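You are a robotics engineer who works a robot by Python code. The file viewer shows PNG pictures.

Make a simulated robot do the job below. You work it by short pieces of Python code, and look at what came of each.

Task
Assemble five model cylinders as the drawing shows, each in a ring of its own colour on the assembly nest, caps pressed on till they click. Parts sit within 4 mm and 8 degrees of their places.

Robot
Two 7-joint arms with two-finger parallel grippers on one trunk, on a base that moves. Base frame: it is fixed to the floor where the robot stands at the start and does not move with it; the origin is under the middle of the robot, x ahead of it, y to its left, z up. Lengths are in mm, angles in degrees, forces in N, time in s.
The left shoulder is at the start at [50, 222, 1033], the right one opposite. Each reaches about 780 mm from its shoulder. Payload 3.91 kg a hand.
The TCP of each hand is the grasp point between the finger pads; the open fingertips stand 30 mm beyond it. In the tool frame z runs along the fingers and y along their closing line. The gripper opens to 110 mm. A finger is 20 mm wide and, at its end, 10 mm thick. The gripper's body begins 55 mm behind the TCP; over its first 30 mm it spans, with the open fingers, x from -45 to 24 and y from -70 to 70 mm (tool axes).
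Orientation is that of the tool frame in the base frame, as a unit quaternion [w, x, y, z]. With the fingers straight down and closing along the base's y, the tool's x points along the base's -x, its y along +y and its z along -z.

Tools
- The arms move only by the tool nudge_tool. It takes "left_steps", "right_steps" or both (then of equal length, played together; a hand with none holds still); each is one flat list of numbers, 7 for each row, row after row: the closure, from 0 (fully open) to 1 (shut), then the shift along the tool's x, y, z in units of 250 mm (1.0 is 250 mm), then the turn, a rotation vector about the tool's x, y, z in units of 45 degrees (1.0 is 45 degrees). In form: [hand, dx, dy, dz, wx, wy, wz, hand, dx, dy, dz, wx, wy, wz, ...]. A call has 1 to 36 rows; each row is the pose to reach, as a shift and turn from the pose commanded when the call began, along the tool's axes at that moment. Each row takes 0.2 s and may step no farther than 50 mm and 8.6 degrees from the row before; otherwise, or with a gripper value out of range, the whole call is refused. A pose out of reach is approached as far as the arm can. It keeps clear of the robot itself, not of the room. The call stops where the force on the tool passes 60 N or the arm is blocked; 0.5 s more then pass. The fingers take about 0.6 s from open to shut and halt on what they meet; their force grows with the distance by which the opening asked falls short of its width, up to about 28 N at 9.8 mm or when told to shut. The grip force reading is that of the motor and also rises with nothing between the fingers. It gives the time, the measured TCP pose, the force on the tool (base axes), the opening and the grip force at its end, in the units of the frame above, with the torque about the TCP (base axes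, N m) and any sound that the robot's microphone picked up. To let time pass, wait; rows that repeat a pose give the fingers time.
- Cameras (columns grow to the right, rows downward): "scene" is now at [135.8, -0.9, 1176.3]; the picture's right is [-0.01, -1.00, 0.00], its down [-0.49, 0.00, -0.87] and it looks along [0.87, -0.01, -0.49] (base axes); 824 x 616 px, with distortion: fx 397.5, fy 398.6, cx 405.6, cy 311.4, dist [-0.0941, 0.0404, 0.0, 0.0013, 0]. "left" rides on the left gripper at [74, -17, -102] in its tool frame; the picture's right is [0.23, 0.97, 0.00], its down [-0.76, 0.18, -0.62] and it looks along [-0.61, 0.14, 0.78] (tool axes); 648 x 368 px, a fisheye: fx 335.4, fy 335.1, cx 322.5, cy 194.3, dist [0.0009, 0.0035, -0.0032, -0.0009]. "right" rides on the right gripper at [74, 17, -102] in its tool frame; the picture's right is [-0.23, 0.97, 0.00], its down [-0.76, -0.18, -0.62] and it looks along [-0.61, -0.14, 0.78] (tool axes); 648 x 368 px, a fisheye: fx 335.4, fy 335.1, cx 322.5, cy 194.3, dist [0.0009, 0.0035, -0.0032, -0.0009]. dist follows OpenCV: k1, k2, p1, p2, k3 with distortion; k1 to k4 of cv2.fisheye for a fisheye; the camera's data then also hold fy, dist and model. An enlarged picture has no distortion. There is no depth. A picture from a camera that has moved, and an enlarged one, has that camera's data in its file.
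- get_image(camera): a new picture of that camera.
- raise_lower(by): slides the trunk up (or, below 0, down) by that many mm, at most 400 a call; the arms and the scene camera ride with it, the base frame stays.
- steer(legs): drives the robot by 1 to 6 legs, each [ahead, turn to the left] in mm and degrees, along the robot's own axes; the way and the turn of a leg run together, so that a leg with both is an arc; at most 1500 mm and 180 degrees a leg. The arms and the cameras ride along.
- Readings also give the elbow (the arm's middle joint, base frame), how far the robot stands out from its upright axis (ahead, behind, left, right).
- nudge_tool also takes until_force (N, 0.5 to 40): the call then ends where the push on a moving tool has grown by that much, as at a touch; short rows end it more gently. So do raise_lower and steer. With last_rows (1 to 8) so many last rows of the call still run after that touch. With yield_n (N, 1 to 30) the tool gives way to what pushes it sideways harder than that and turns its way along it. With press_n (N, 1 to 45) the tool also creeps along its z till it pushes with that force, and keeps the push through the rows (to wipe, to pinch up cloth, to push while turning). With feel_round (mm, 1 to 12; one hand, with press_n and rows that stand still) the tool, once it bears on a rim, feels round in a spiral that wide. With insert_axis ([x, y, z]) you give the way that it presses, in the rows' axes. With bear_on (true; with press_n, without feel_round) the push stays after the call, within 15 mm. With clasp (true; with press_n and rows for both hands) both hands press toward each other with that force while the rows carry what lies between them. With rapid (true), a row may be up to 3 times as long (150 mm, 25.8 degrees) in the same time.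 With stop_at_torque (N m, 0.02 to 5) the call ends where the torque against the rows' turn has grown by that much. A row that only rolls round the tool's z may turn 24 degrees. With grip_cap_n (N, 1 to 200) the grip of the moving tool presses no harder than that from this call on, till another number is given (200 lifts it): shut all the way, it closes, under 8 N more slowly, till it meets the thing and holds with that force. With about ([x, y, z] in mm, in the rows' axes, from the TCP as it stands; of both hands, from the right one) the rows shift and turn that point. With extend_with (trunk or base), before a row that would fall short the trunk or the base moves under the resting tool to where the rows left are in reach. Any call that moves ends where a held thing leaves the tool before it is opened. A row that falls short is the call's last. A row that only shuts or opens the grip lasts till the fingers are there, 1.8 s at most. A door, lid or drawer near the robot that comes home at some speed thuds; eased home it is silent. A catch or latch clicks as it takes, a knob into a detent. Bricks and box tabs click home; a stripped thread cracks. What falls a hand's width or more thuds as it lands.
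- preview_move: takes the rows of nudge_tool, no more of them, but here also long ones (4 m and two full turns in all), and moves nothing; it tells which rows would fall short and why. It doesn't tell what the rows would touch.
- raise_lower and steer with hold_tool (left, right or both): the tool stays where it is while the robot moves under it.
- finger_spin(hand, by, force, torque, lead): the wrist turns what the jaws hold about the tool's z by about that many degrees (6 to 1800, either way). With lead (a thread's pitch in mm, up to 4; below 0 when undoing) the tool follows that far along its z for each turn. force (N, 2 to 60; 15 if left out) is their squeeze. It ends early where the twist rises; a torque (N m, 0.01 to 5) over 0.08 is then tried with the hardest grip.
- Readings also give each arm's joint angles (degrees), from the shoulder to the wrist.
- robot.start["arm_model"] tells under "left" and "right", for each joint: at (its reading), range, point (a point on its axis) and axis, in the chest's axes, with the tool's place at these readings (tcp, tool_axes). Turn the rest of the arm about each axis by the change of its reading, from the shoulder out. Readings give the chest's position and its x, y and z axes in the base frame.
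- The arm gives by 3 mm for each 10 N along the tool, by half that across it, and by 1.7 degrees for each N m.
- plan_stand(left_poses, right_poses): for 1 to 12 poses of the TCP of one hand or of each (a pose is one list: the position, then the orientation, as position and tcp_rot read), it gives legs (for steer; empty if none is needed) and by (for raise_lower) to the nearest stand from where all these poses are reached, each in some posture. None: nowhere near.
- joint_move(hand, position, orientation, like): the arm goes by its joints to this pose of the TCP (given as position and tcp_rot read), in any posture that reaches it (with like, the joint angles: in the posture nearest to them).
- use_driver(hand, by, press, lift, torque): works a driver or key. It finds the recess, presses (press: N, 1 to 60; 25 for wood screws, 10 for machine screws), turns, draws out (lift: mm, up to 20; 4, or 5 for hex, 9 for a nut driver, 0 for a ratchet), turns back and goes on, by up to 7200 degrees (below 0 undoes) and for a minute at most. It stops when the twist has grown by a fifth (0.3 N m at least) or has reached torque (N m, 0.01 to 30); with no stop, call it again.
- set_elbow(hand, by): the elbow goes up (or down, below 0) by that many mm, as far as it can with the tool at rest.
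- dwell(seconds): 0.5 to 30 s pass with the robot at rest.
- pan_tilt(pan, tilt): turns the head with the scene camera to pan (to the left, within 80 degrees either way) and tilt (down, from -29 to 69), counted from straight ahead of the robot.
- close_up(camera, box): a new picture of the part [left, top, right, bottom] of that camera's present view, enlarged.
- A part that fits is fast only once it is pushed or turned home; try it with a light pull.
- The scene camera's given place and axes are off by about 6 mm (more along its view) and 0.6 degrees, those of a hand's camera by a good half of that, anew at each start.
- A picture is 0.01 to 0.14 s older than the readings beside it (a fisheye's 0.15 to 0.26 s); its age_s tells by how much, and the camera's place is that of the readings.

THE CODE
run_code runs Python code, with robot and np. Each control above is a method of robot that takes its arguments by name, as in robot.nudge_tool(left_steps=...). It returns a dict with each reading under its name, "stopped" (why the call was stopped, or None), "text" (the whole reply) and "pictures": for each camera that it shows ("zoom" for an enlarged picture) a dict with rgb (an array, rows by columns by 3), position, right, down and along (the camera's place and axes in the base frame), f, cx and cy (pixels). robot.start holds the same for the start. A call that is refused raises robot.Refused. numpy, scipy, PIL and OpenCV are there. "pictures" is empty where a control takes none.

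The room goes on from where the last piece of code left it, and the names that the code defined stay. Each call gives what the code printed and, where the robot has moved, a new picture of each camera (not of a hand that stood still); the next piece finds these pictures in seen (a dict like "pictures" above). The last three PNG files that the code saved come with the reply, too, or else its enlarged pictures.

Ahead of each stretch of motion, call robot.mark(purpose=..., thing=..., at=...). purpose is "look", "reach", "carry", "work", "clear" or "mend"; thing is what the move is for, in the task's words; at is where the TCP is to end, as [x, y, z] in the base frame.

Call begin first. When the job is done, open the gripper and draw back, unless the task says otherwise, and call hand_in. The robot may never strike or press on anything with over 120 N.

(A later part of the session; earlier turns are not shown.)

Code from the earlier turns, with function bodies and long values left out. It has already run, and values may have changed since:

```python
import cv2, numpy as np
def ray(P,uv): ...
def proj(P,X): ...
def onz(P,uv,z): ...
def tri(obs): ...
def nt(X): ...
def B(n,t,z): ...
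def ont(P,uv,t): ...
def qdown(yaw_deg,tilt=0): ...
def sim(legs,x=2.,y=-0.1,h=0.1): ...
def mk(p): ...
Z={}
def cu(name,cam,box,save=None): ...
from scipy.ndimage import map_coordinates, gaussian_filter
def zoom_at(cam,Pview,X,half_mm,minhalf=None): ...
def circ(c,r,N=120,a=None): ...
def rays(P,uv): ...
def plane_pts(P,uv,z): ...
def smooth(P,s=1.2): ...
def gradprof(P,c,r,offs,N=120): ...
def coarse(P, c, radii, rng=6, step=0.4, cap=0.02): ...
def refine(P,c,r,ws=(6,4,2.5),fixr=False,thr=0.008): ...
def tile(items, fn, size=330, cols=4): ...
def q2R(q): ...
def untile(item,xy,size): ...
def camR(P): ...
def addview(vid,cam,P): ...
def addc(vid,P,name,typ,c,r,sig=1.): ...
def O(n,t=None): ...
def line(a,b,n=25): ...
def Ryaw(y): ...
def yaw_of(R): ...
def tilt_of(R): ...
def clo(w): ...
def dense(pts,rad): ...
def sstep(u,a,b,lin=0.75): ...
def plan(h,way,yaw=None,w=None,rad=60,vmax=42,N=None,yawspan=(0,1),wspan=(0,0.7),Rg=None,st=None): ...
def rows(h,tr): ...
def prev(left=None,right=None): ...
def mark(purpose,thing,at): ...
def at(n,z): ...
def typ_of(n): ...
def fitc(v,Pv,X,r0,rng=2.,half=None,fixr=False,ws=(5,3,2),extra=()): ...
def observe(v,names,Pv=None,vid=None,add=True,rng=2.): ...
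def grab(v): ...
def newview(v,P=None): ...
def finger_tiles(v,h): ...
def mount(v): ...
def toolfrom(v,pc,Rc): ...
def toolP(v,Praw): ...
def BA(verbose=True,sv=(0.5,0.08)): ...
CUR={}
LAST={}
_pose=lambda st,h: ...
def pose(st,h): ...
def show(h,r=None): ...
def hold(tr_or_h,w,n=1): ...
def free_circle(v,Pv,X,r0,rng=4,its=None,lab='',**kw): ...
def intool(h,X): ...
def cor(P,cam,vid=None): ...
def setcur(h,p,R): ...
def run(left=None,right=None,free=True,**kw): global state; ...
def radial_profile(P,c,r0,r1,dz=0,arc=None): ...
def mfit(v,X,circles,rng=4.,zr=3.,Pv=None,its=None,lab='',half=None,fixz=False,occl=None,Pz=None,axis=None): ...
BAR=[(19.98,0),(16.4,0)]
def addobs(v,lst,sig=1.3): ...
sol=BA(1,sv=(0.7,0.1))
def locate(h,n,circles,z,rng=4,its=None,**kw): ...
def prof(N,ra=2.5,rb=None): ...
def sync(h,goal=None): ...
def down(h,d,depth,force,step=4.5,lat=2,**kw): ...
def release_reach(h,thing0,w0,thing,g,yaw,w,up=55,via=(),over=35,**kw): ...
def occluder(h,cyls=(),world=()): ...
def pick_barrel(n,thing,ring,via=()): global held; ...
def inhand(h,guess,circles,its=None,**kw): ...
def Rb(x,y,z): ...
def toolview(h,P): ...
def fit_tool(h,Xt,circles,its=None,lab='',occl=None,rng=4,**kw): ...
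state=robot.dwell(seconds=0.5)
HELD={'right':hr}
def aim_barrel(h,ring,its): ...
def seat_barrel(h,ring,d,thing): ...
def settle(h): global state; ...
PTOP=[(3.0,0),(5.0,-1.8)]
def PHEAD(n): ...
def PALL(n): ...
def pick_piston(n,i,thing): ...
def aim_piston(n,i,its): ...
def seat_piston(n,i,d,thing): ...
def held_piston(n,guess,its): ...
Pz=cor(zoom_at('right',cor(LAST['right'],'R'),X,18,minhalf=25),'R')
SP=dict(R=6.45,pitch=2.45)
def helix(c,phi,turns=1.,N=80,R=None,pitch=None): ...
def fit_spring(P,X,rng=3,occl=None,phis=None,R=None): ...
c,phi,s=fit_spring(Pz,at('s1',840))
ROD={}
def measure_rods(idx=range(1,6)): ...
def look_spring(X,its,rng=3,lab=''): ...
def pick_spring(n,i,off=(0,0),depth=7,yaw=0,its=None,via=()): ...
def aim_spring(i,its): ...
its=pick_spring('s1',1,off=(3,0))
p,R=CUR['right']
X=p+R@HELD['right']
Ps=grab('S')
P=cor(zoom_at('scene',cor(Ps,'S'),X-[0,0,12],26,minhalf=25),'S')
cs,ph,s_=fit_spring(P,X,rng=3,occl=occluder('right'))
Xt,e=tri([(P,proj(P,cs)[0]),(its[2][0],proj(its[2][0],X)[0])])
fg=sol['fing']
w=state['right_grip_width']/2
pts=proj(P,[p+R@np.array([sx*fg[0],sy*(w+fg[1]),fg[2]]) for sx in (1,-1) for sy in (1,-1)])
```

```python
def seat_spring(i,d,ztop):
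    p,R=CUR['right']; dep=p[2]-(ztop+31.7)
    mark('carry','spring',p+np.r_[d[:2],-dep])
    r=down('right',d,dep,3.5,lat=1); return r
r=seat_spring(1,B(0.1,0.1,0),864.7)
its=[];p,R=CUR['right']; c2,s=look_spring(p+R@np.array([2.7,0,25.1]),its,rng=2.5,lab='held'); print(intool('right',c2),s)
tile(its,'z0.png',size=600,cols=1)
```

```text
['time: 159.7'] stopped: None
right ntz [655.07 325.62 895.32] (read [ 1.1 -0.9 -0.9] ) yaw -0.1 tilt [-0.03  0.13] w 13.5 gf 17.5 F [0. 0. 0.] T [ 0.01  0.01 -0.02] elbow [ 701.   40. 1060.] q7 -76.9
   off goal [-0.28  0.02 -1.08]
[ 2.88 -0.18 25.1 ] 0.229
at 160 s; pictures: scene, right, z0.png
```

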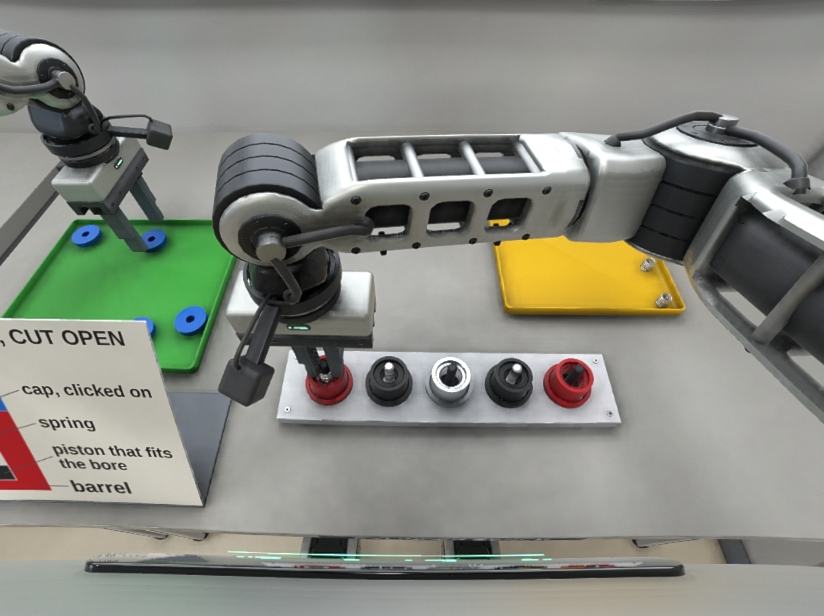

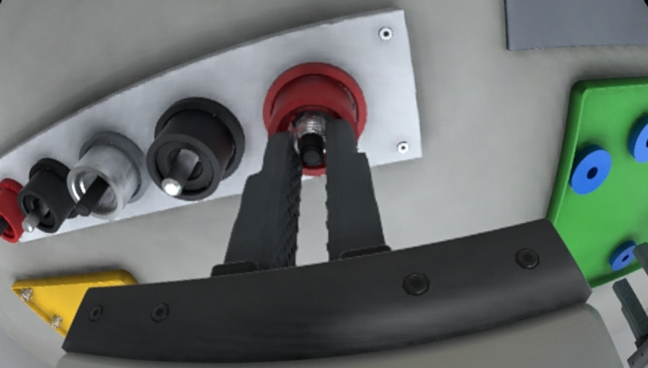

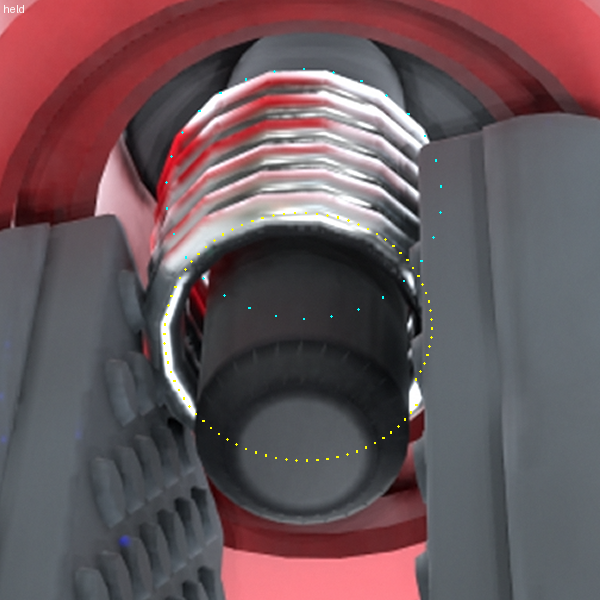

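```python
def aim_spring(i,its):
    settle('right'); p,R=CUR['right']; t0=HELD['right']
    c2,s=look_spring(p+R@t0,its,rng=2.5,lab='held'); t=intool('right',c2); o=intool('right',its[-1][0]['position'])
    t2=o+(t-o)*(t0[0]-o[0])/(t[0]-o[0]); print('held as seen',t,'if slid down',t2,s)
    t=HELD['right']=0.75*t2+0.25*t
    cb,s,k=locate('right','bar%d'%i,BAR,863.5,rng=3.5,zr=2,its=its,occl=occluder('right',[(t[0],t[1],7.5,t[2],t[2]+17)],world=[(at('bar%d'%i,0),6,850,880)]))
    d=cb+ROD.get(i,0)-(p+R@np.array([t[0],0.5*t[1],t[2]+16.5])); print('move',nt(d)); return d,cb[2]
def check_bores(idx,fn='z1.png',Pv=None):
    Ps=grab('S'); out=[]
    for i in idx:
        X=at('bar%d'%i,863); P=cor(zoom_at('scene',cor(Ps,'S'),X,26,minhalf=25),'S'); out.append((P,X,25,[],'bar%d'%i))
    tile(out,fn,size=400 if len(out)<4 else 320,cols=len(out))
release_reach('right','spring',24,'spring',at('s5',840+30+9)+B(-1,1,0),0,24,up=36,over=36)
settle('right'); check_bores([1])
its=pick_spring('s5',2,off=(-1.5,0),depth=9); d,zt=aim_spring(2,its)
tile(its,'z0.png',size=400,cols=4)
```

```text
['time: 160.4'] stopped: None
right ntz [654.49 325.87 894.49] (read [ 1.6 -1.1 -0.5] ) yaw -0.0 tilt [-0.05  0.08] w 24.3 gf 0.1 F [-0.6 -0.3 -0.3] T [ 0.01  0.04 -0.01] elbow [ 701.   40. 1060.] q7 -77.2
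   off goal [-0.58  0.25 -0.83]
['time: 163.9'] stopped: None
right ntz [941.32  28.59 879.67] (read [ 0.2 -1.2  0.3] ) yaw 0.1 tilt [-0.05  0.01] w 24.3 gf 0.0 F [-0.5 -0.1  0.2] T [ 0.01  0.03 -0.01] elbow [ 683.  -97. 1089.] q7 -151.1
   off goal [ 1.36 -0.17  0.67]
s5 [941.82  28.99 840.  ] 0.335
['time: 166.2'] stopped: None
right ntz [939.71  29.   861.43] (read [ 0.5 -1.   0.1] ) yaw 0.2 tilt [-0.1  0. ] w 13.8 gf 16.8 F [-0.3  1.   1.3] T [0.03 0.02 0.03] elbow [ 677.  -91. 1079.] q7 -151.3
   off goal [-0.62  0.01  0.43]
held [-2.06  0.21 21.  ] 0.304
['time: 169.8'] stopped: None
right ntz [650.61 259.24 921.3 ] (read [ 0.5 -0.2 -1. ] ) yaw 0.1 tilt [ 0.05 -0.02] w 13.6 gf 16.8 F [-0.1 -1.   0.1] T [ 0.   -0.02  0.  ] elbow [ 700.  -23. 1069.] q7 -76.4
   off goal [ 0.21 -0.13 -1.2 ]
held as seen [-2.4   0.14 21.  ] if slid down [-2.06  0.24 20.44] 0.374
bar2 [651.68 259.56 864.43] d [-0.92 -0.43  0.93] 0.93 124
move [ -1.33  -0.2  -19.87]
at 170 s; pictures: scene, right, z1.png, z0.png
```

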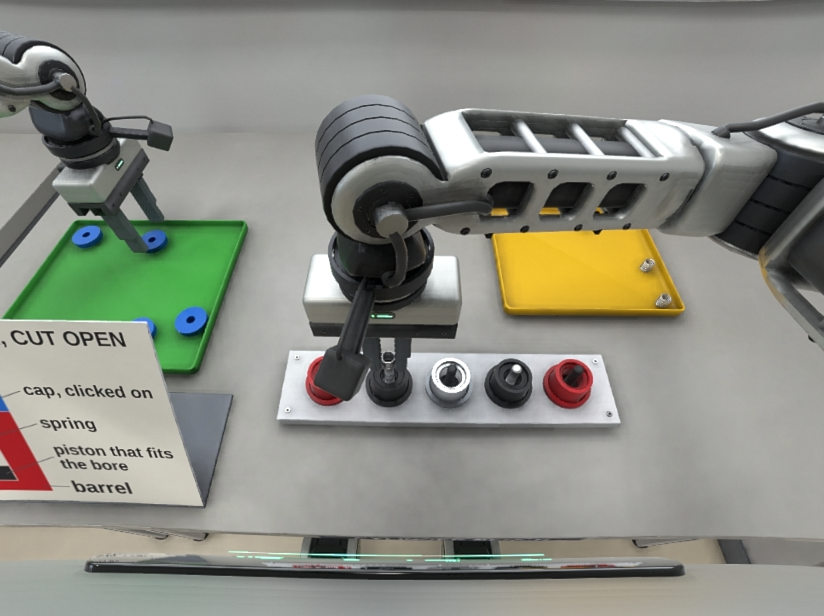

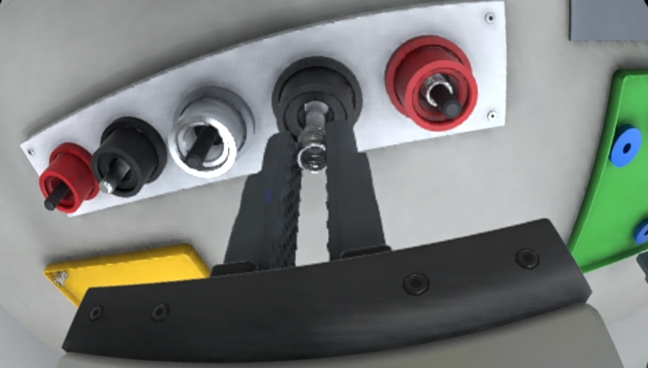

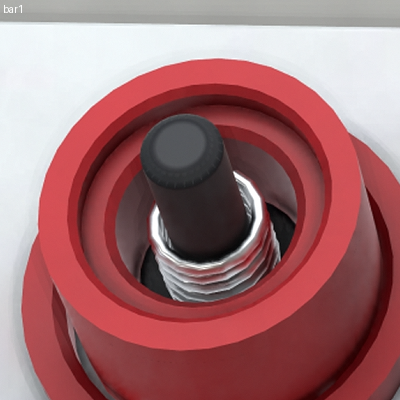

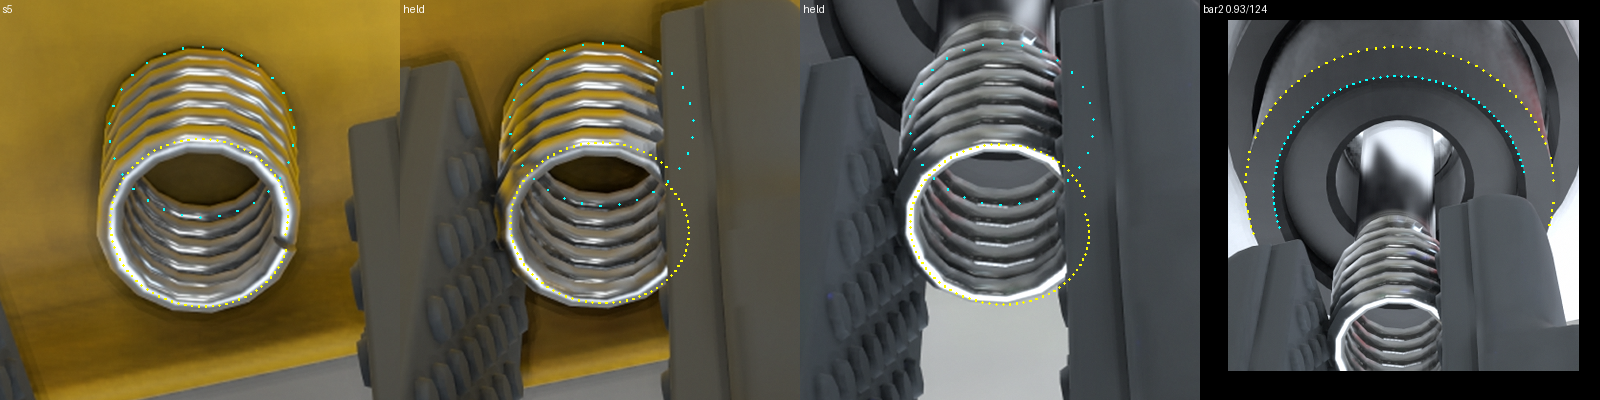

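```python
r=seat_spring(2,d,zt); assert not r['stopped']
release_reach('right','spring',24,'spring',at('s4',840+30+9)+B(0,1,0),0,24,up=36,over=36)
settle('right'); check_bores([1,2])
its=pick_spring('s4',3,depth=9); d,zt=aim_spring(3,its)
tile(its,'z0.png',size=400,cols=4)
```

```text
['time: 171.9'] stopped: None
right ntz [649.74 259.25 897.03] (read [ 1.   0.1 -0.6] ) yaw 0.1 tilt [ 0.1  -0.01] w 13.6 gf 16.8 F [-0.8  1.2 -0.1] T [-0.03 -0.02 -0.03] elbow [ 699.  -26. 1058.] q7 -77.0
   off goal [0.4  0.2  0.91]
['time: 172.5'] stopped: None
right ntz [649.76 259.22 897.03] (read [ 1.   0.1 -0.6] ) yaw 0.1 tilt [ 0.1  -0.01] w 23.5 gf 0.1 F [0.2 0.2 0.2] T [0.02 0.   0.02] elbow [ 699.  -26. 1058.] q7 -77.0
   off goal [ 0.02 -0.04 -0.  ]
['time: 176.2'] stopped: None
right ntz [920.07 -26.45 877.59] (read [ 0.4  0.1 -0.3] ) yaw 0.0 tilt [ 0.01 -0.01] w 23.5 gf 0.0 F [ 0.6 -0.1 -0.1] T [-0.05 -0.03 -0.02] elbow [ 658. -141. 1086.] q7 -152.6
   off goal [-0.62 -0.7  -1.41]
s4 [921.14 -26.16 840.  ] 0.346
['time: 178.1'] stopped: None
right ntz [921.45 -25.71 860.95] (read [ 0.6 -0.9 -0.1] ) yaw 0.1 tilt [ 0.04 -0.04] w 13.3 gf 17.5 F [ 0.6 -0.3  0.2] T [0. 0. 0.] elbow [ 658. -140. 1081.] q7 -153.2
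   off goal [ 0.31  0.45 -0.05]
held [-0.6   0.24 21.  ] 0.299
['time: 181.5'] stopped: None
right ntz [651.85 194.85 923.06] (read [ 0.2 -1.3 -0.5] ) yaw -0.2 tilt [ 0.07 -0.06] w 13.3 gf 16.6 F [-0.5 -0.1  0.2] T [-0.   -0.01  0.02] elbow [ 682.  -91. 1072.] q7 -79.9
   off goal [ 0.52 -0.08  0.56]
held as seen [-0.94  0.11 21.  ] if slid down [-0.6   0.2  20.45] 0.299
bar3 [651.91 194.66 864.41] d [-0.48 -0.15  0.91] 0.95 134
move [ -1.43  -0.05 -21.89]
at 182 s; pictures: scene, right, z1.png, z0.png
```

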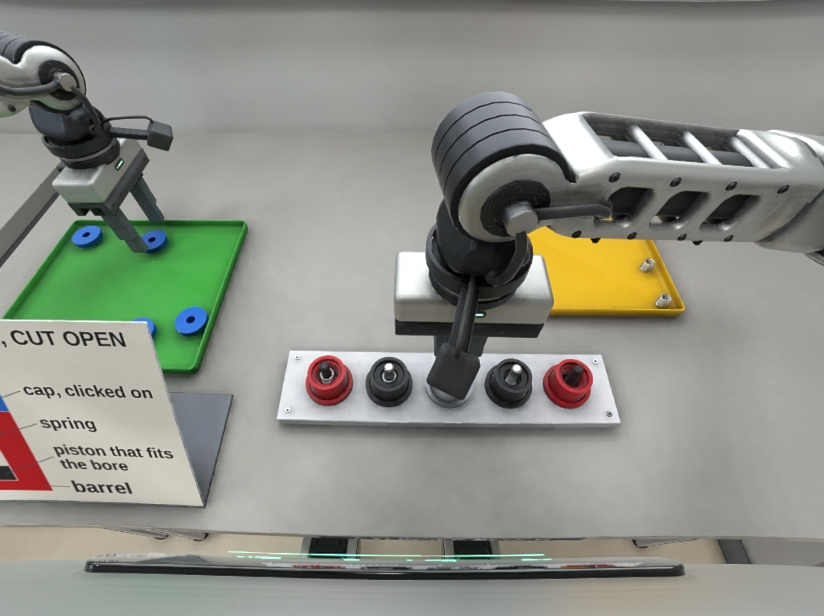

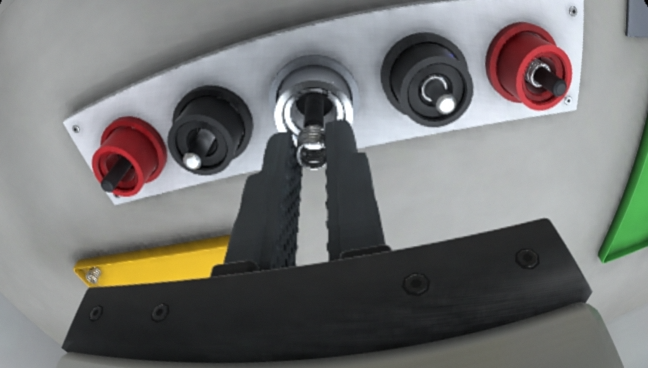

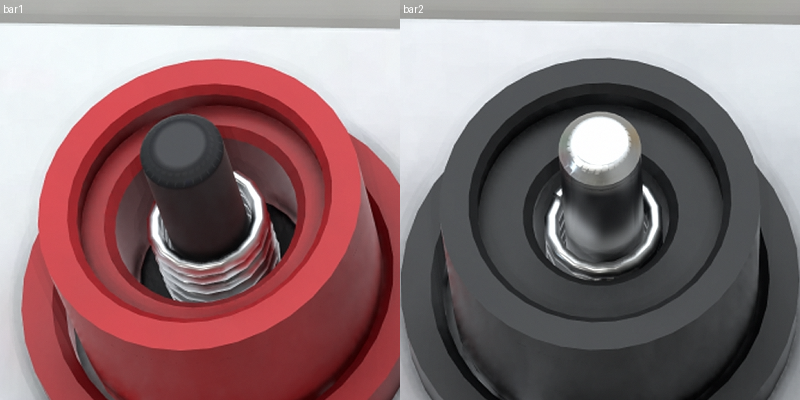

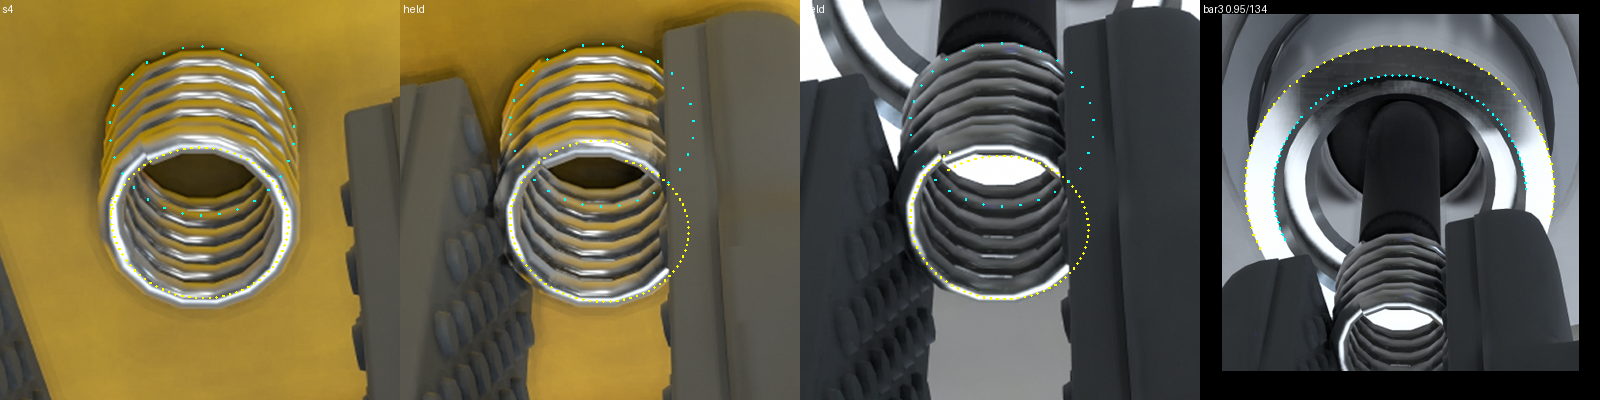

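```python
r=seat_spring(3,d,zt); assert not r['stopped']
release_reach('right','spring',24,'spring',at('s3',840+30+9)+B(0.5,1,0),-75,24,up=36,over=36,yawspan=(0.08,0.9))
settle('right'); check_bores([1,2,3])
its=[]; c,s=look_spring(at('s3',840),its,lab='s3'); print(nt(c),s)
for n in ['s3','s2']:
    X=at(n,835)+B(0,-8,0); Pz=cor(zoom_at('right',cor(LAST['right'],'R'),X,32),'R'); Z['sp'+n]=Pz
    its.append((Pz,X,30,[proj(Pz,circ(at(n,839.5),7.5,40)),np.vstack([proj(Pz,line(B(761,-118,835),B(761,60,835),60)),proj(Pz,line(B(761,-118,835),B(900,-118,835),46))])],n))
tile(its,'z0.png',size=520,cols=3)
```

```text
['time: 183.8'] stopped: None
right ntz [650.96 194.91 896.48] (read [ 0.4 -0.8 -0.4] ) yaw -0.5 tilt [ 0.1  -0.02] w 13.3 gf 17.0 F [-0.6 -0.2  0. ] T [0.   0.01 0.  ] elbow [ 680.  -94. 1061.] q7 -80.6
   off goal [ 0.24 -0.09  0.37]
['time: 184.3'] stopped: None
right ntz [649.7  195.42 897.34] (read [ 1.3 -1.  -0.6] ) yaw -0.5 tilt [ 0.11 -0.02] w 23.3 gf 0.1 F [-0.1 -0.6 -0.1] T [0.02 0.   0.  ] elbow [ 675.  -90. 1056.] q7 -80.4
   off goal [-1.26  0.51  0.85]
['time: 188.1'] stopped: None
right ntz [842.31 -96.37 876.89] (read [ 0.1 -1.1 -0.5] ) yaw -74.9 tilt [-0.14  0.03] w 23.3 gf 0.2 F [ 0.2 -0.1  0.1] T [0.03 0.02 0.  ] elbow [ 582. -218. 1086.] q7 -76.8
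   off goal [ 2.35  0.69 -2.11]
[841.28 -97.27 840.  ] 0.242
at 189 s; pictures: scene, right, z1.png, z0.png
```

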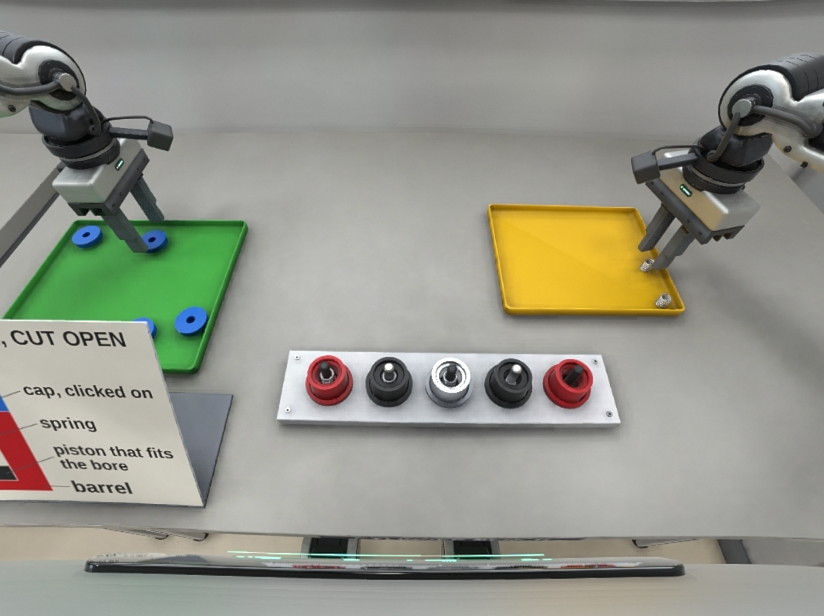

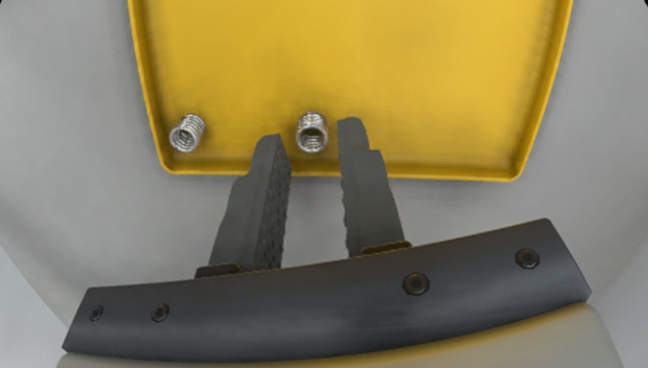

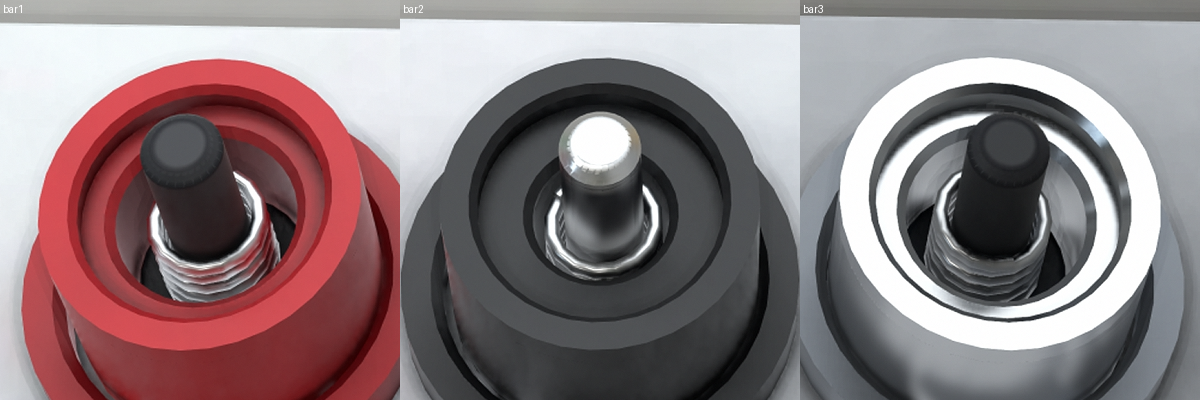

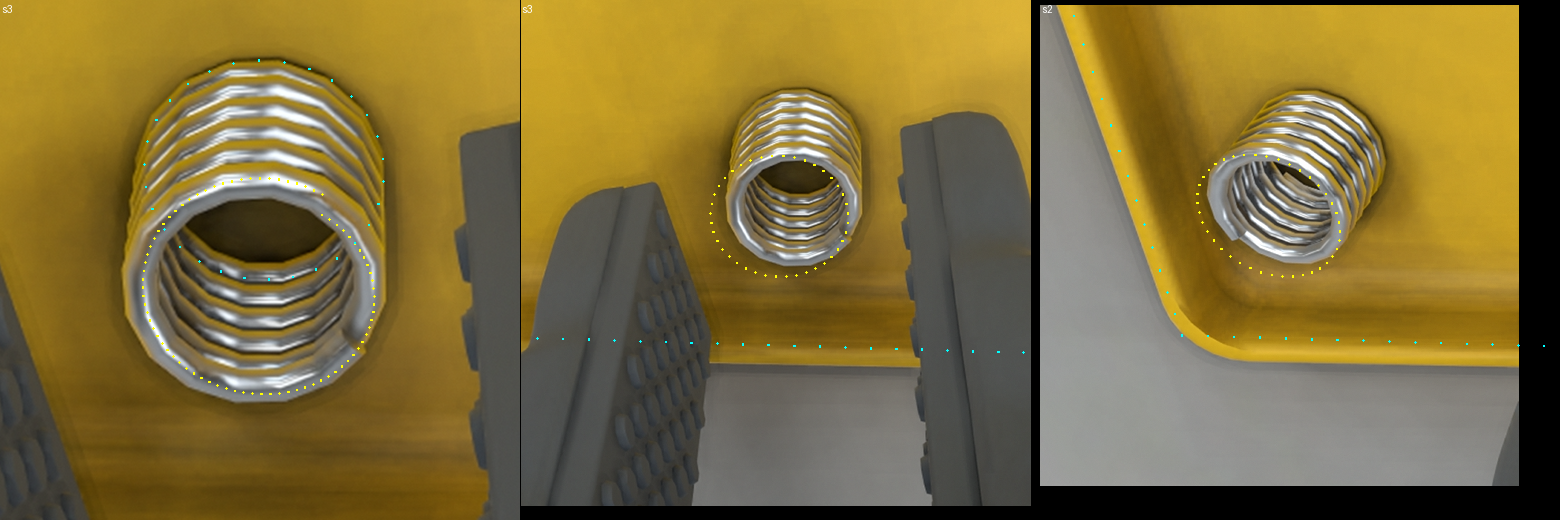

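```python
it=its[2]; Pz=it[0]
c2,s=look_spring(at('s2',840),[],lab='s2'); print('s2',nt(c2),s)
for lab,xy in [('right outer',(400,364)),('right base',(400,282)),('near outer',(75,200)),('near base',(140,200))]:
    uv=untile(it,xy,520); print(lab,[nt(onz(Pz,uv,z))[:2].round(1) for z in (823.5,833,835)])
Ps=grab('S'); X=at('s2',833)+B(-5,-8,0); P=cor(zoom_at('scene',cor(Ps,'S'),X,26,minhalf=25),'S')
cs,ph,s_=fit_spring(P,at('s2',840)); print('scene s2',nt(cs))
ov=[np.vstack([proj(P,line(B(n_,-121,z),B(n_,-75,z),40)),proj(P,line(B(758,t_,z),B(805,t_,z),40))]) for n_,t_,z in [(761,-118,835),(761,-118,823.5),(757,-122,820)]]
tile([(P,X,26,ov,'')],'z1.png',size=800,cols=1)
its=pick_spring('s3',4,depth=9,yaw=-75); d,zt=aim_spring(4,its)
tile(its,'z0.png',size=400,cols=4)
```

```text
s2 [778.58 -97.93 840.  ] 0.247
right outer [array([ 787. , -129.3]), array([ 790.5, -122.5]), array([ 791.2, -121.1])]
right base [array([ 789.1, -116.6]), array([ 792.5, -110.6]), array([ 793.2, -109.4])]
near outer [array([ 751.6, -106.3]), array([ 757.4, -101. ]), array([758.6, -99.9])]
near base [array([ 759.5, -106.1]), array([ 764.8, -100.8]), array([765.9, -99.7])]
scene s2 [777.17 -97.79 840.  ]
s3 [841.28 -97.27 840.  ] 0.234
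['time: 190.2'] stopped: None
right ntz [840.58 -97.31 861.59] (read [ 0.6 -1.1 -1.2] ) yaw -74.7 tilt [-0.28  0.07] w 14.4 gf 16.1 F [0.  0.4 0.7] T [-0.03  0.01  0.02] elbow [ 580. -214. 1078.] q7 -77.1
   off goal [-0.71 -0.04  0.59]
held [-0.63  0.13 21.  ] 0.252
['time: 193.4'] stopped: None
right ntz [651.62 130.88 920.61] (read [ 1.2 -0.4 -0.2] ) yaw -75.1 tilt [ 0.04 -0.13] w 14.4 gf 15.9 F [-0.2 -0.1  0. ] T [-0.01 -0.02  0.02] elbow [ 639. -155. 1067.] q7 -13.0
   off goal [-1.32  1.79 -1.89]
held as seen [-0.61  0.18 21.  ] if slid down [-0.63  0.18 21.02] 0.245
bar4 [651.94 129.39 863.81] d [-0.8   0.82  0.31] 0.91 117
move [  0.21  -0.88 -19.43]
at 194 s; pictures: scene, right, z1.png, z0.png
```

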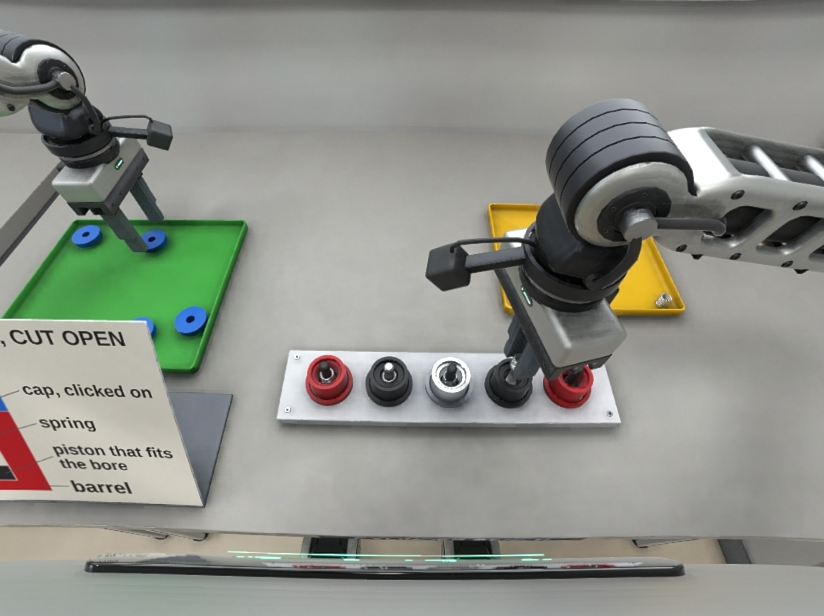

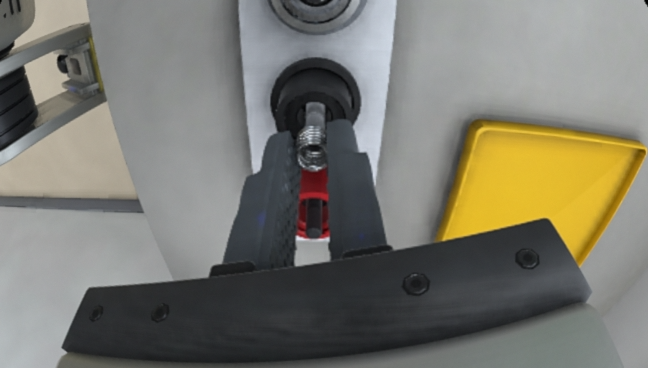

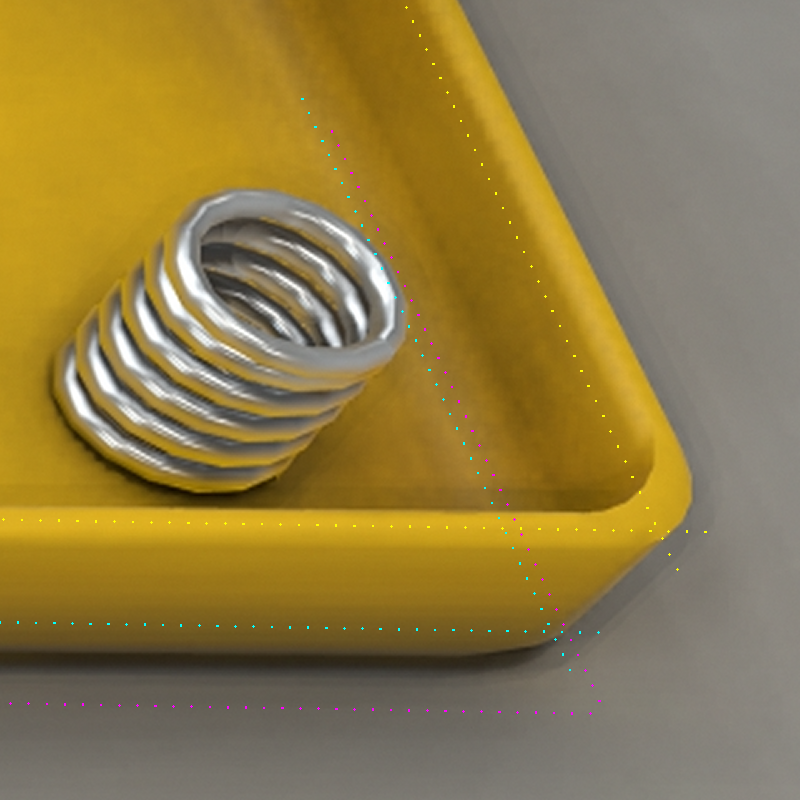

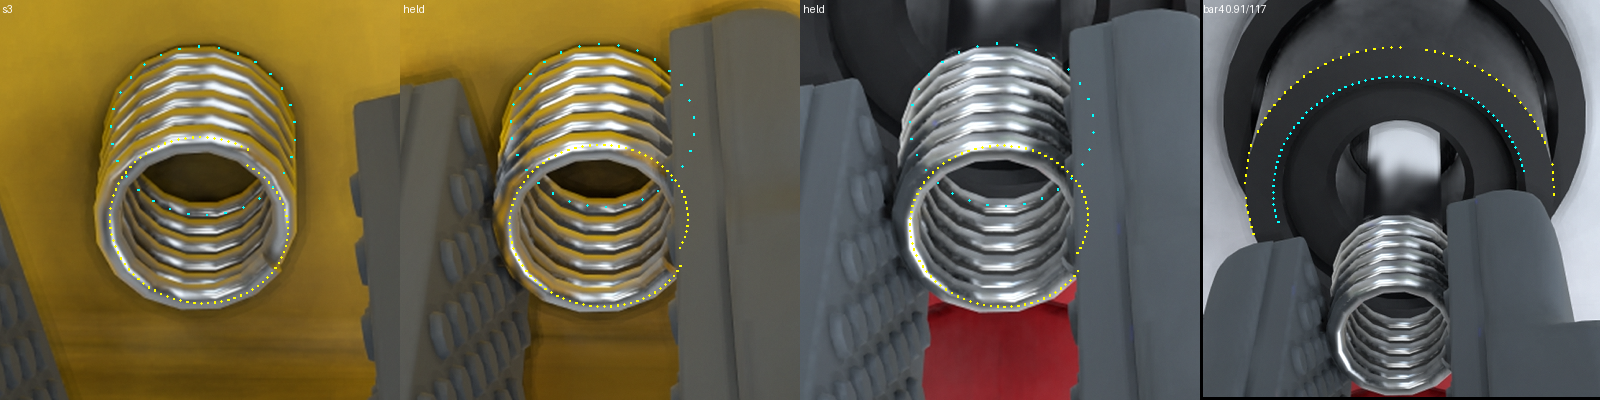

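```python
r=seat_spring(4,d,zt); assert not r['stopped']
sol['os2']=B(777.9,-97.9,0)[:2]
offs=Ryaw(-149)@np.array([4.5,0,0]); print(nt(offs))
release_reach('right','spring',23,'spring',at('s2',840+30+6)+offs,-149,19,up=36,over=40,yawspan=(0.08,0.9),wspan=(0.3,0.8))
settle('right'); check_bores([3,4])
its=[]; c,s=look_spring(at('s2',840),its,lab='s2'); print(nt(c),s,intool('right',c))
p,R=CUR['right']; w=state['right_grip_width']/2
def footprint(pp,R,w,z):
    out=[]
    for sy in (1,-1):
        cs=[(10,w),(10,w+10),(-10,w+10),(-10,w),(10,w)]
        for a,b in zip(cs[:-1],cs[1:]): out+=list(line((a[0],sy*a[1],0),(b[0],sy*b[1],0),10))
    X=pp+np.array(out)@R.T; X[:,2]=z; return X
X=at('s2',835)+B(-4,-4,0); Pz=cor(zoom_at('right',cor(LAST['right'],'R'),X,34),'R')
its.append((Pz,X,32,[proj(Pz,footprint(c+offs,R,w,835))],'plan'))
tile(its,'z0.png',size=700,cols=2)
```

```text
['time: 195.5'] stopped: None
right ntz [653.85 128.99 895.81] (read [ 0.1 -1.3  0.1] ) yaw -75.3 tilt [ 0.02 -0.26] w 14.4 gf 16.2 F [-0.3  0.4  0.5] T [ 0.02  0.04 -0.01] elbow [ 634. -155. 1053.] q7 -14.7
   off goal [ 1.71 -1.09  0.3 ]
[3.86 2.32 0.  ]
['time: 196.5'] stopped: None
right ntz [653.85 129.01 895.89] (read [ 0.1 -1.3  0.1] ) yaw -75.3 tilt [ 0.02 -0.25] w 23.5 gf 0.1 F [ 0.7  0.1 -0.1] T [ 0.03  0.01 -0.03] elbow [ 634. -155. 1053.] q7 -14.7
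   off goal [0.   0.02 0.08]
['time: 200.3'] stopped: None
right ntz [783.75 -94.59 875.96] (read [-0.5 -0.9 -0.7] ) yaw 211.0 tilt [0.09 0.14] w 18.9 gf 0.1 F [-0.8 -0.1 -0.2] T [-0.02 -0.02  0.04] elbow [ 537. -247. 1088.] q7 3.8
   off goal [ 1.99  1.   -0.04]
[778.01 -97.53 840.  ] 0.189 [-6.61 -0.23 35.93]
at 201 s; pictures: scene, right, z1.png, z0.png
```

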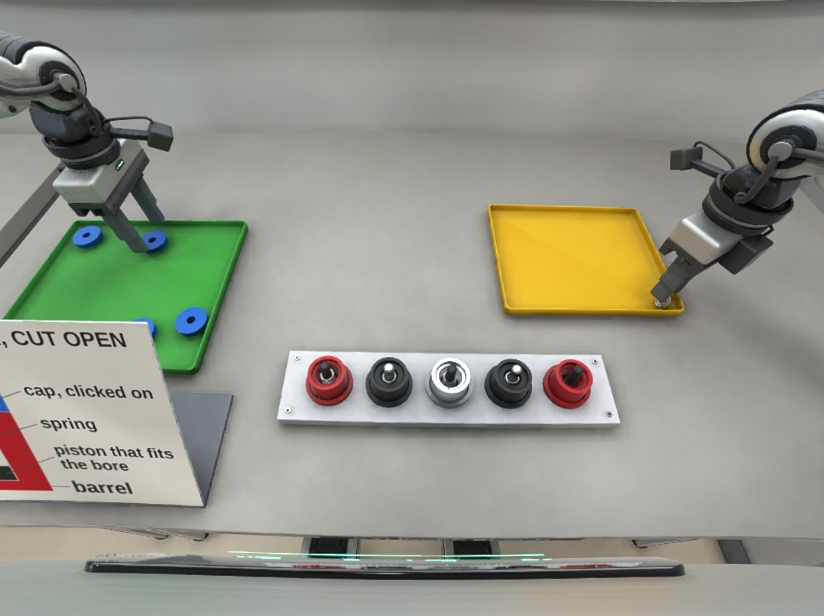

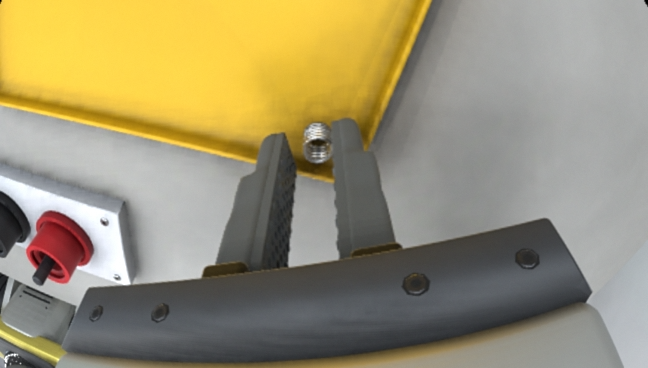

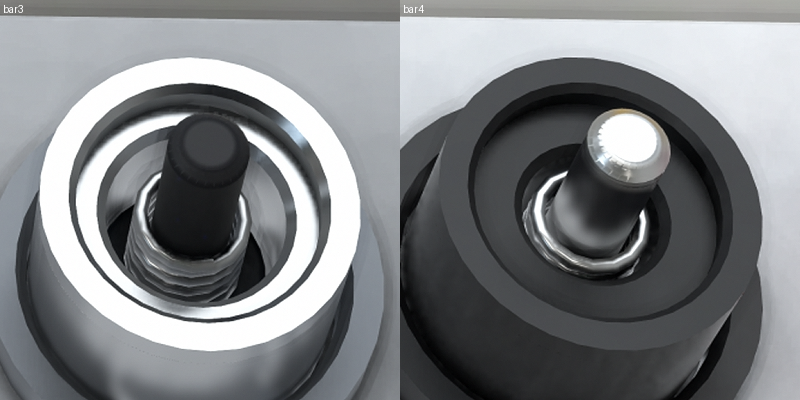

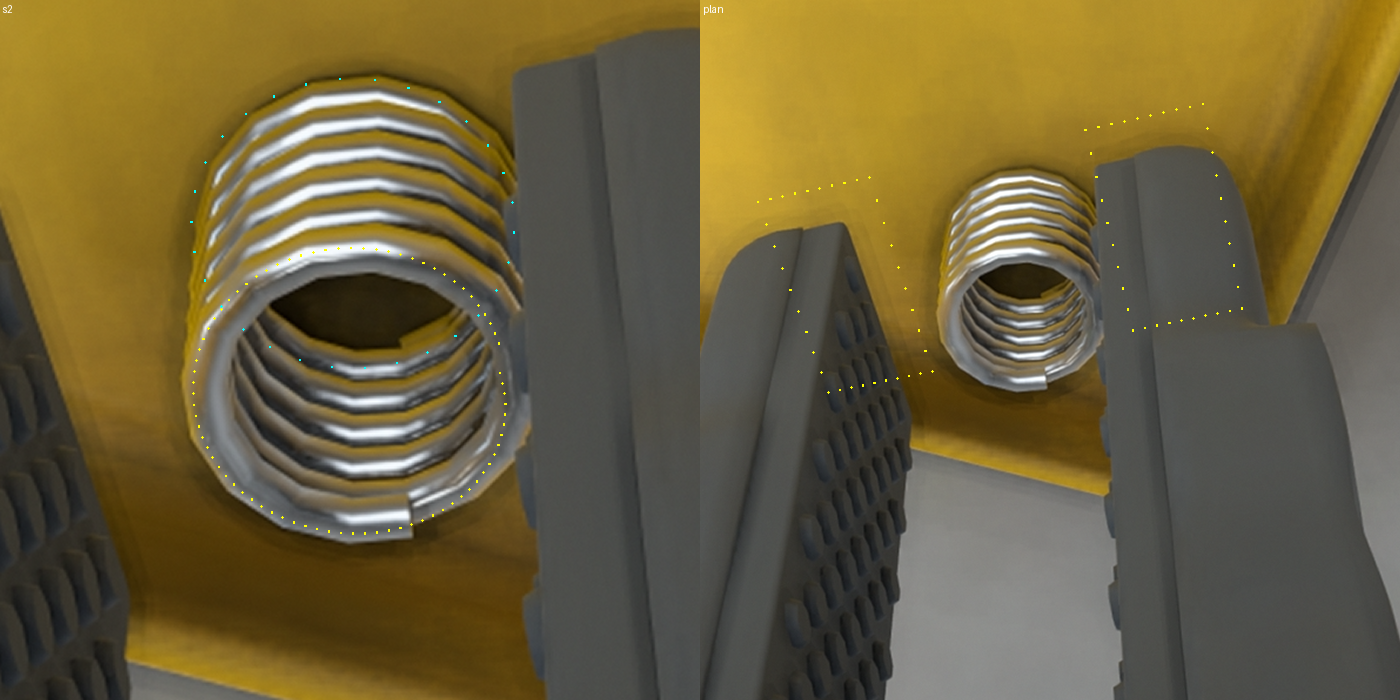

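```python
p,R=CUR['right']; ct=intool('right',c)+[0,0.4,0]
dd=R@np.array([ct[0]+5,ct[1],0]); dep=ct[2]-21.7
mark('reach','spring',p+dd-[0,0,dep])
r=down('right',dd,dep,3,step=3.6,lat=1); assert not r['stopped']
r=run(right=hold('right',8)); p,R=CUR['right']
its=[]; c2,s=look_spring(p+R@np.array([-5,0,21.7]),its,rng=2,lab='held'); t=HELD['right']=intool('right',c2); print('held',t,s)
assert 11<state['right_grip_width']<16
g=at('bar5',885+16.5+t[2])+ROD[5]-np.r_[(Ryaw(-149)@t)[:2],0]
tr=plan('right',[p+[0,0,34],g+B(35,-45,4),g+B(6,-8,2),g],yaw=-149,rad=[0,20,40,8,0],vmax=36)
mark('carry','spring',g); r=run(right=tr); assert not r['stopped']
d,zt=aim_spring(5,its)
tile(its,'z0.png',size=500,cols=3)
```

```text
['time: 202.0'] stopped: None
right ntz [781.74 -96.29 860.32] (read [-0.2 -0.8  0.3] ) yaw 210.9 tilt [0.17 0.29] w 18.9 gf 0.0 F [-0.1 -0.1 -0.1] T [0.02 0.01 0.01] elbow [ 533. -245. 1085.] q7 3.6
   off goal [-0.65 -0.81 -1.41]
['time: 202.6'] stopped: None
right ntz [781.72 -96.25 860.32] (read [-0.2 -0.8  0.3] ) yaw 210.9 tilt [0.17 0.29] w 14.1 gf 19.0 F [ 0.6 -0.2 -0.1] T [ 0.01  0.03 -0.01] elbow [ 533. -245. 1085.] q7 3.6
   off goal [-0.03  0.04 -0.  ]
held [-4.69  0.14 21.7 ] 0.222
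['time: 205.3'] stopped: None
right ntz [654.44  65.06 924.5 ] (read [ 0.7 -1.9  0.2] ) yaw 211.3 tilt [-0.06  0.08] w 14.1 gf 18.5 F [-0.2 -0.6  0.5] T [ 0.03 -0.01 -0.03] elbow [ 584. -212. 1075.] q7 47.9
   off goal [-2.71 -0.84  1.3 ]
held as seen [-6.26 -0.41 21.7 ] if slid down [-4.69  0.   19.29] 0.179
bar5 [652.85  63.68 864.63] d [-0.44  0.94  1.13] 0.96 128
move [  2.64   1.95 -23.29]
at 206 s; pictures: scene, right, z0.png
```

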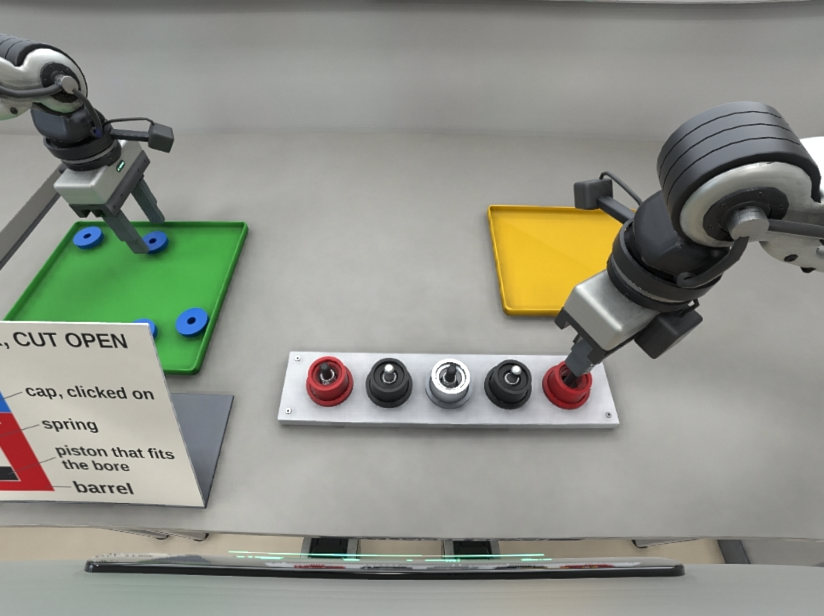

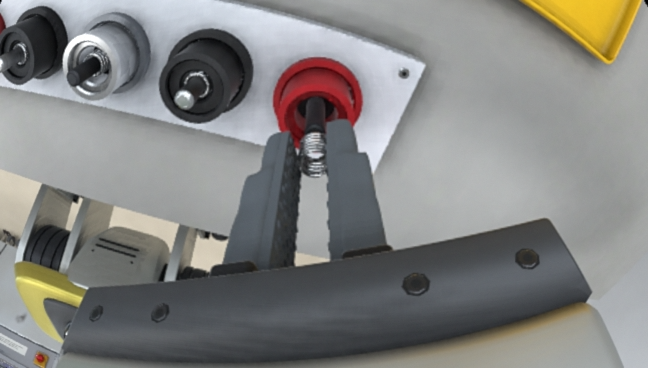

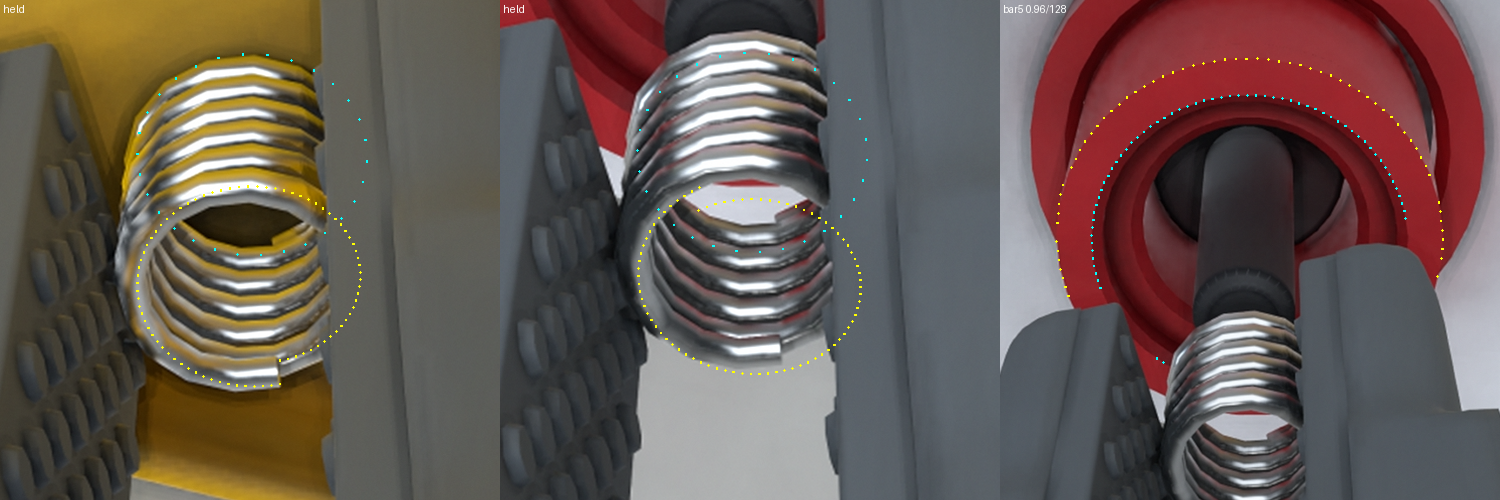

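```python
p,R=CUR['right']; cb=its[-1][1]; t=HELD['right']=np.array([-4.7,0.0,21.7])
d=cb+ROD[5]-(p+R@(t+[0,0,16.5])); print(nt(d))
r=seat_spring(5,d,cb[2])
its=[];p,R=CUR['right']; P=cor(zoom_at('right',cor(LAST['right'],'R'),p+R@t,20,minhalf=25),'R')
tile([(P,p+R@t,18,[],'')],'z0.png',size=500,cols=1)
```

```text
[  2.29   1.78 -21.48]
['time: 207.5'] stopped: None
right ntz [658.69  67.74 896.71] (read [-0.1 -0.6 -0.5] ) yaw 211.5 tilt [-0.23  0.14] w 14.1 gf 18.5 F [ 0.5  0.7 -1. ] T [-0.02  0.02 -0.01] elbow [ 579. -212. 1063.] q7 46.6
   off goal [1.84 1.09 0.37]
at 208 s; pictures: scene, right, z0.png
```

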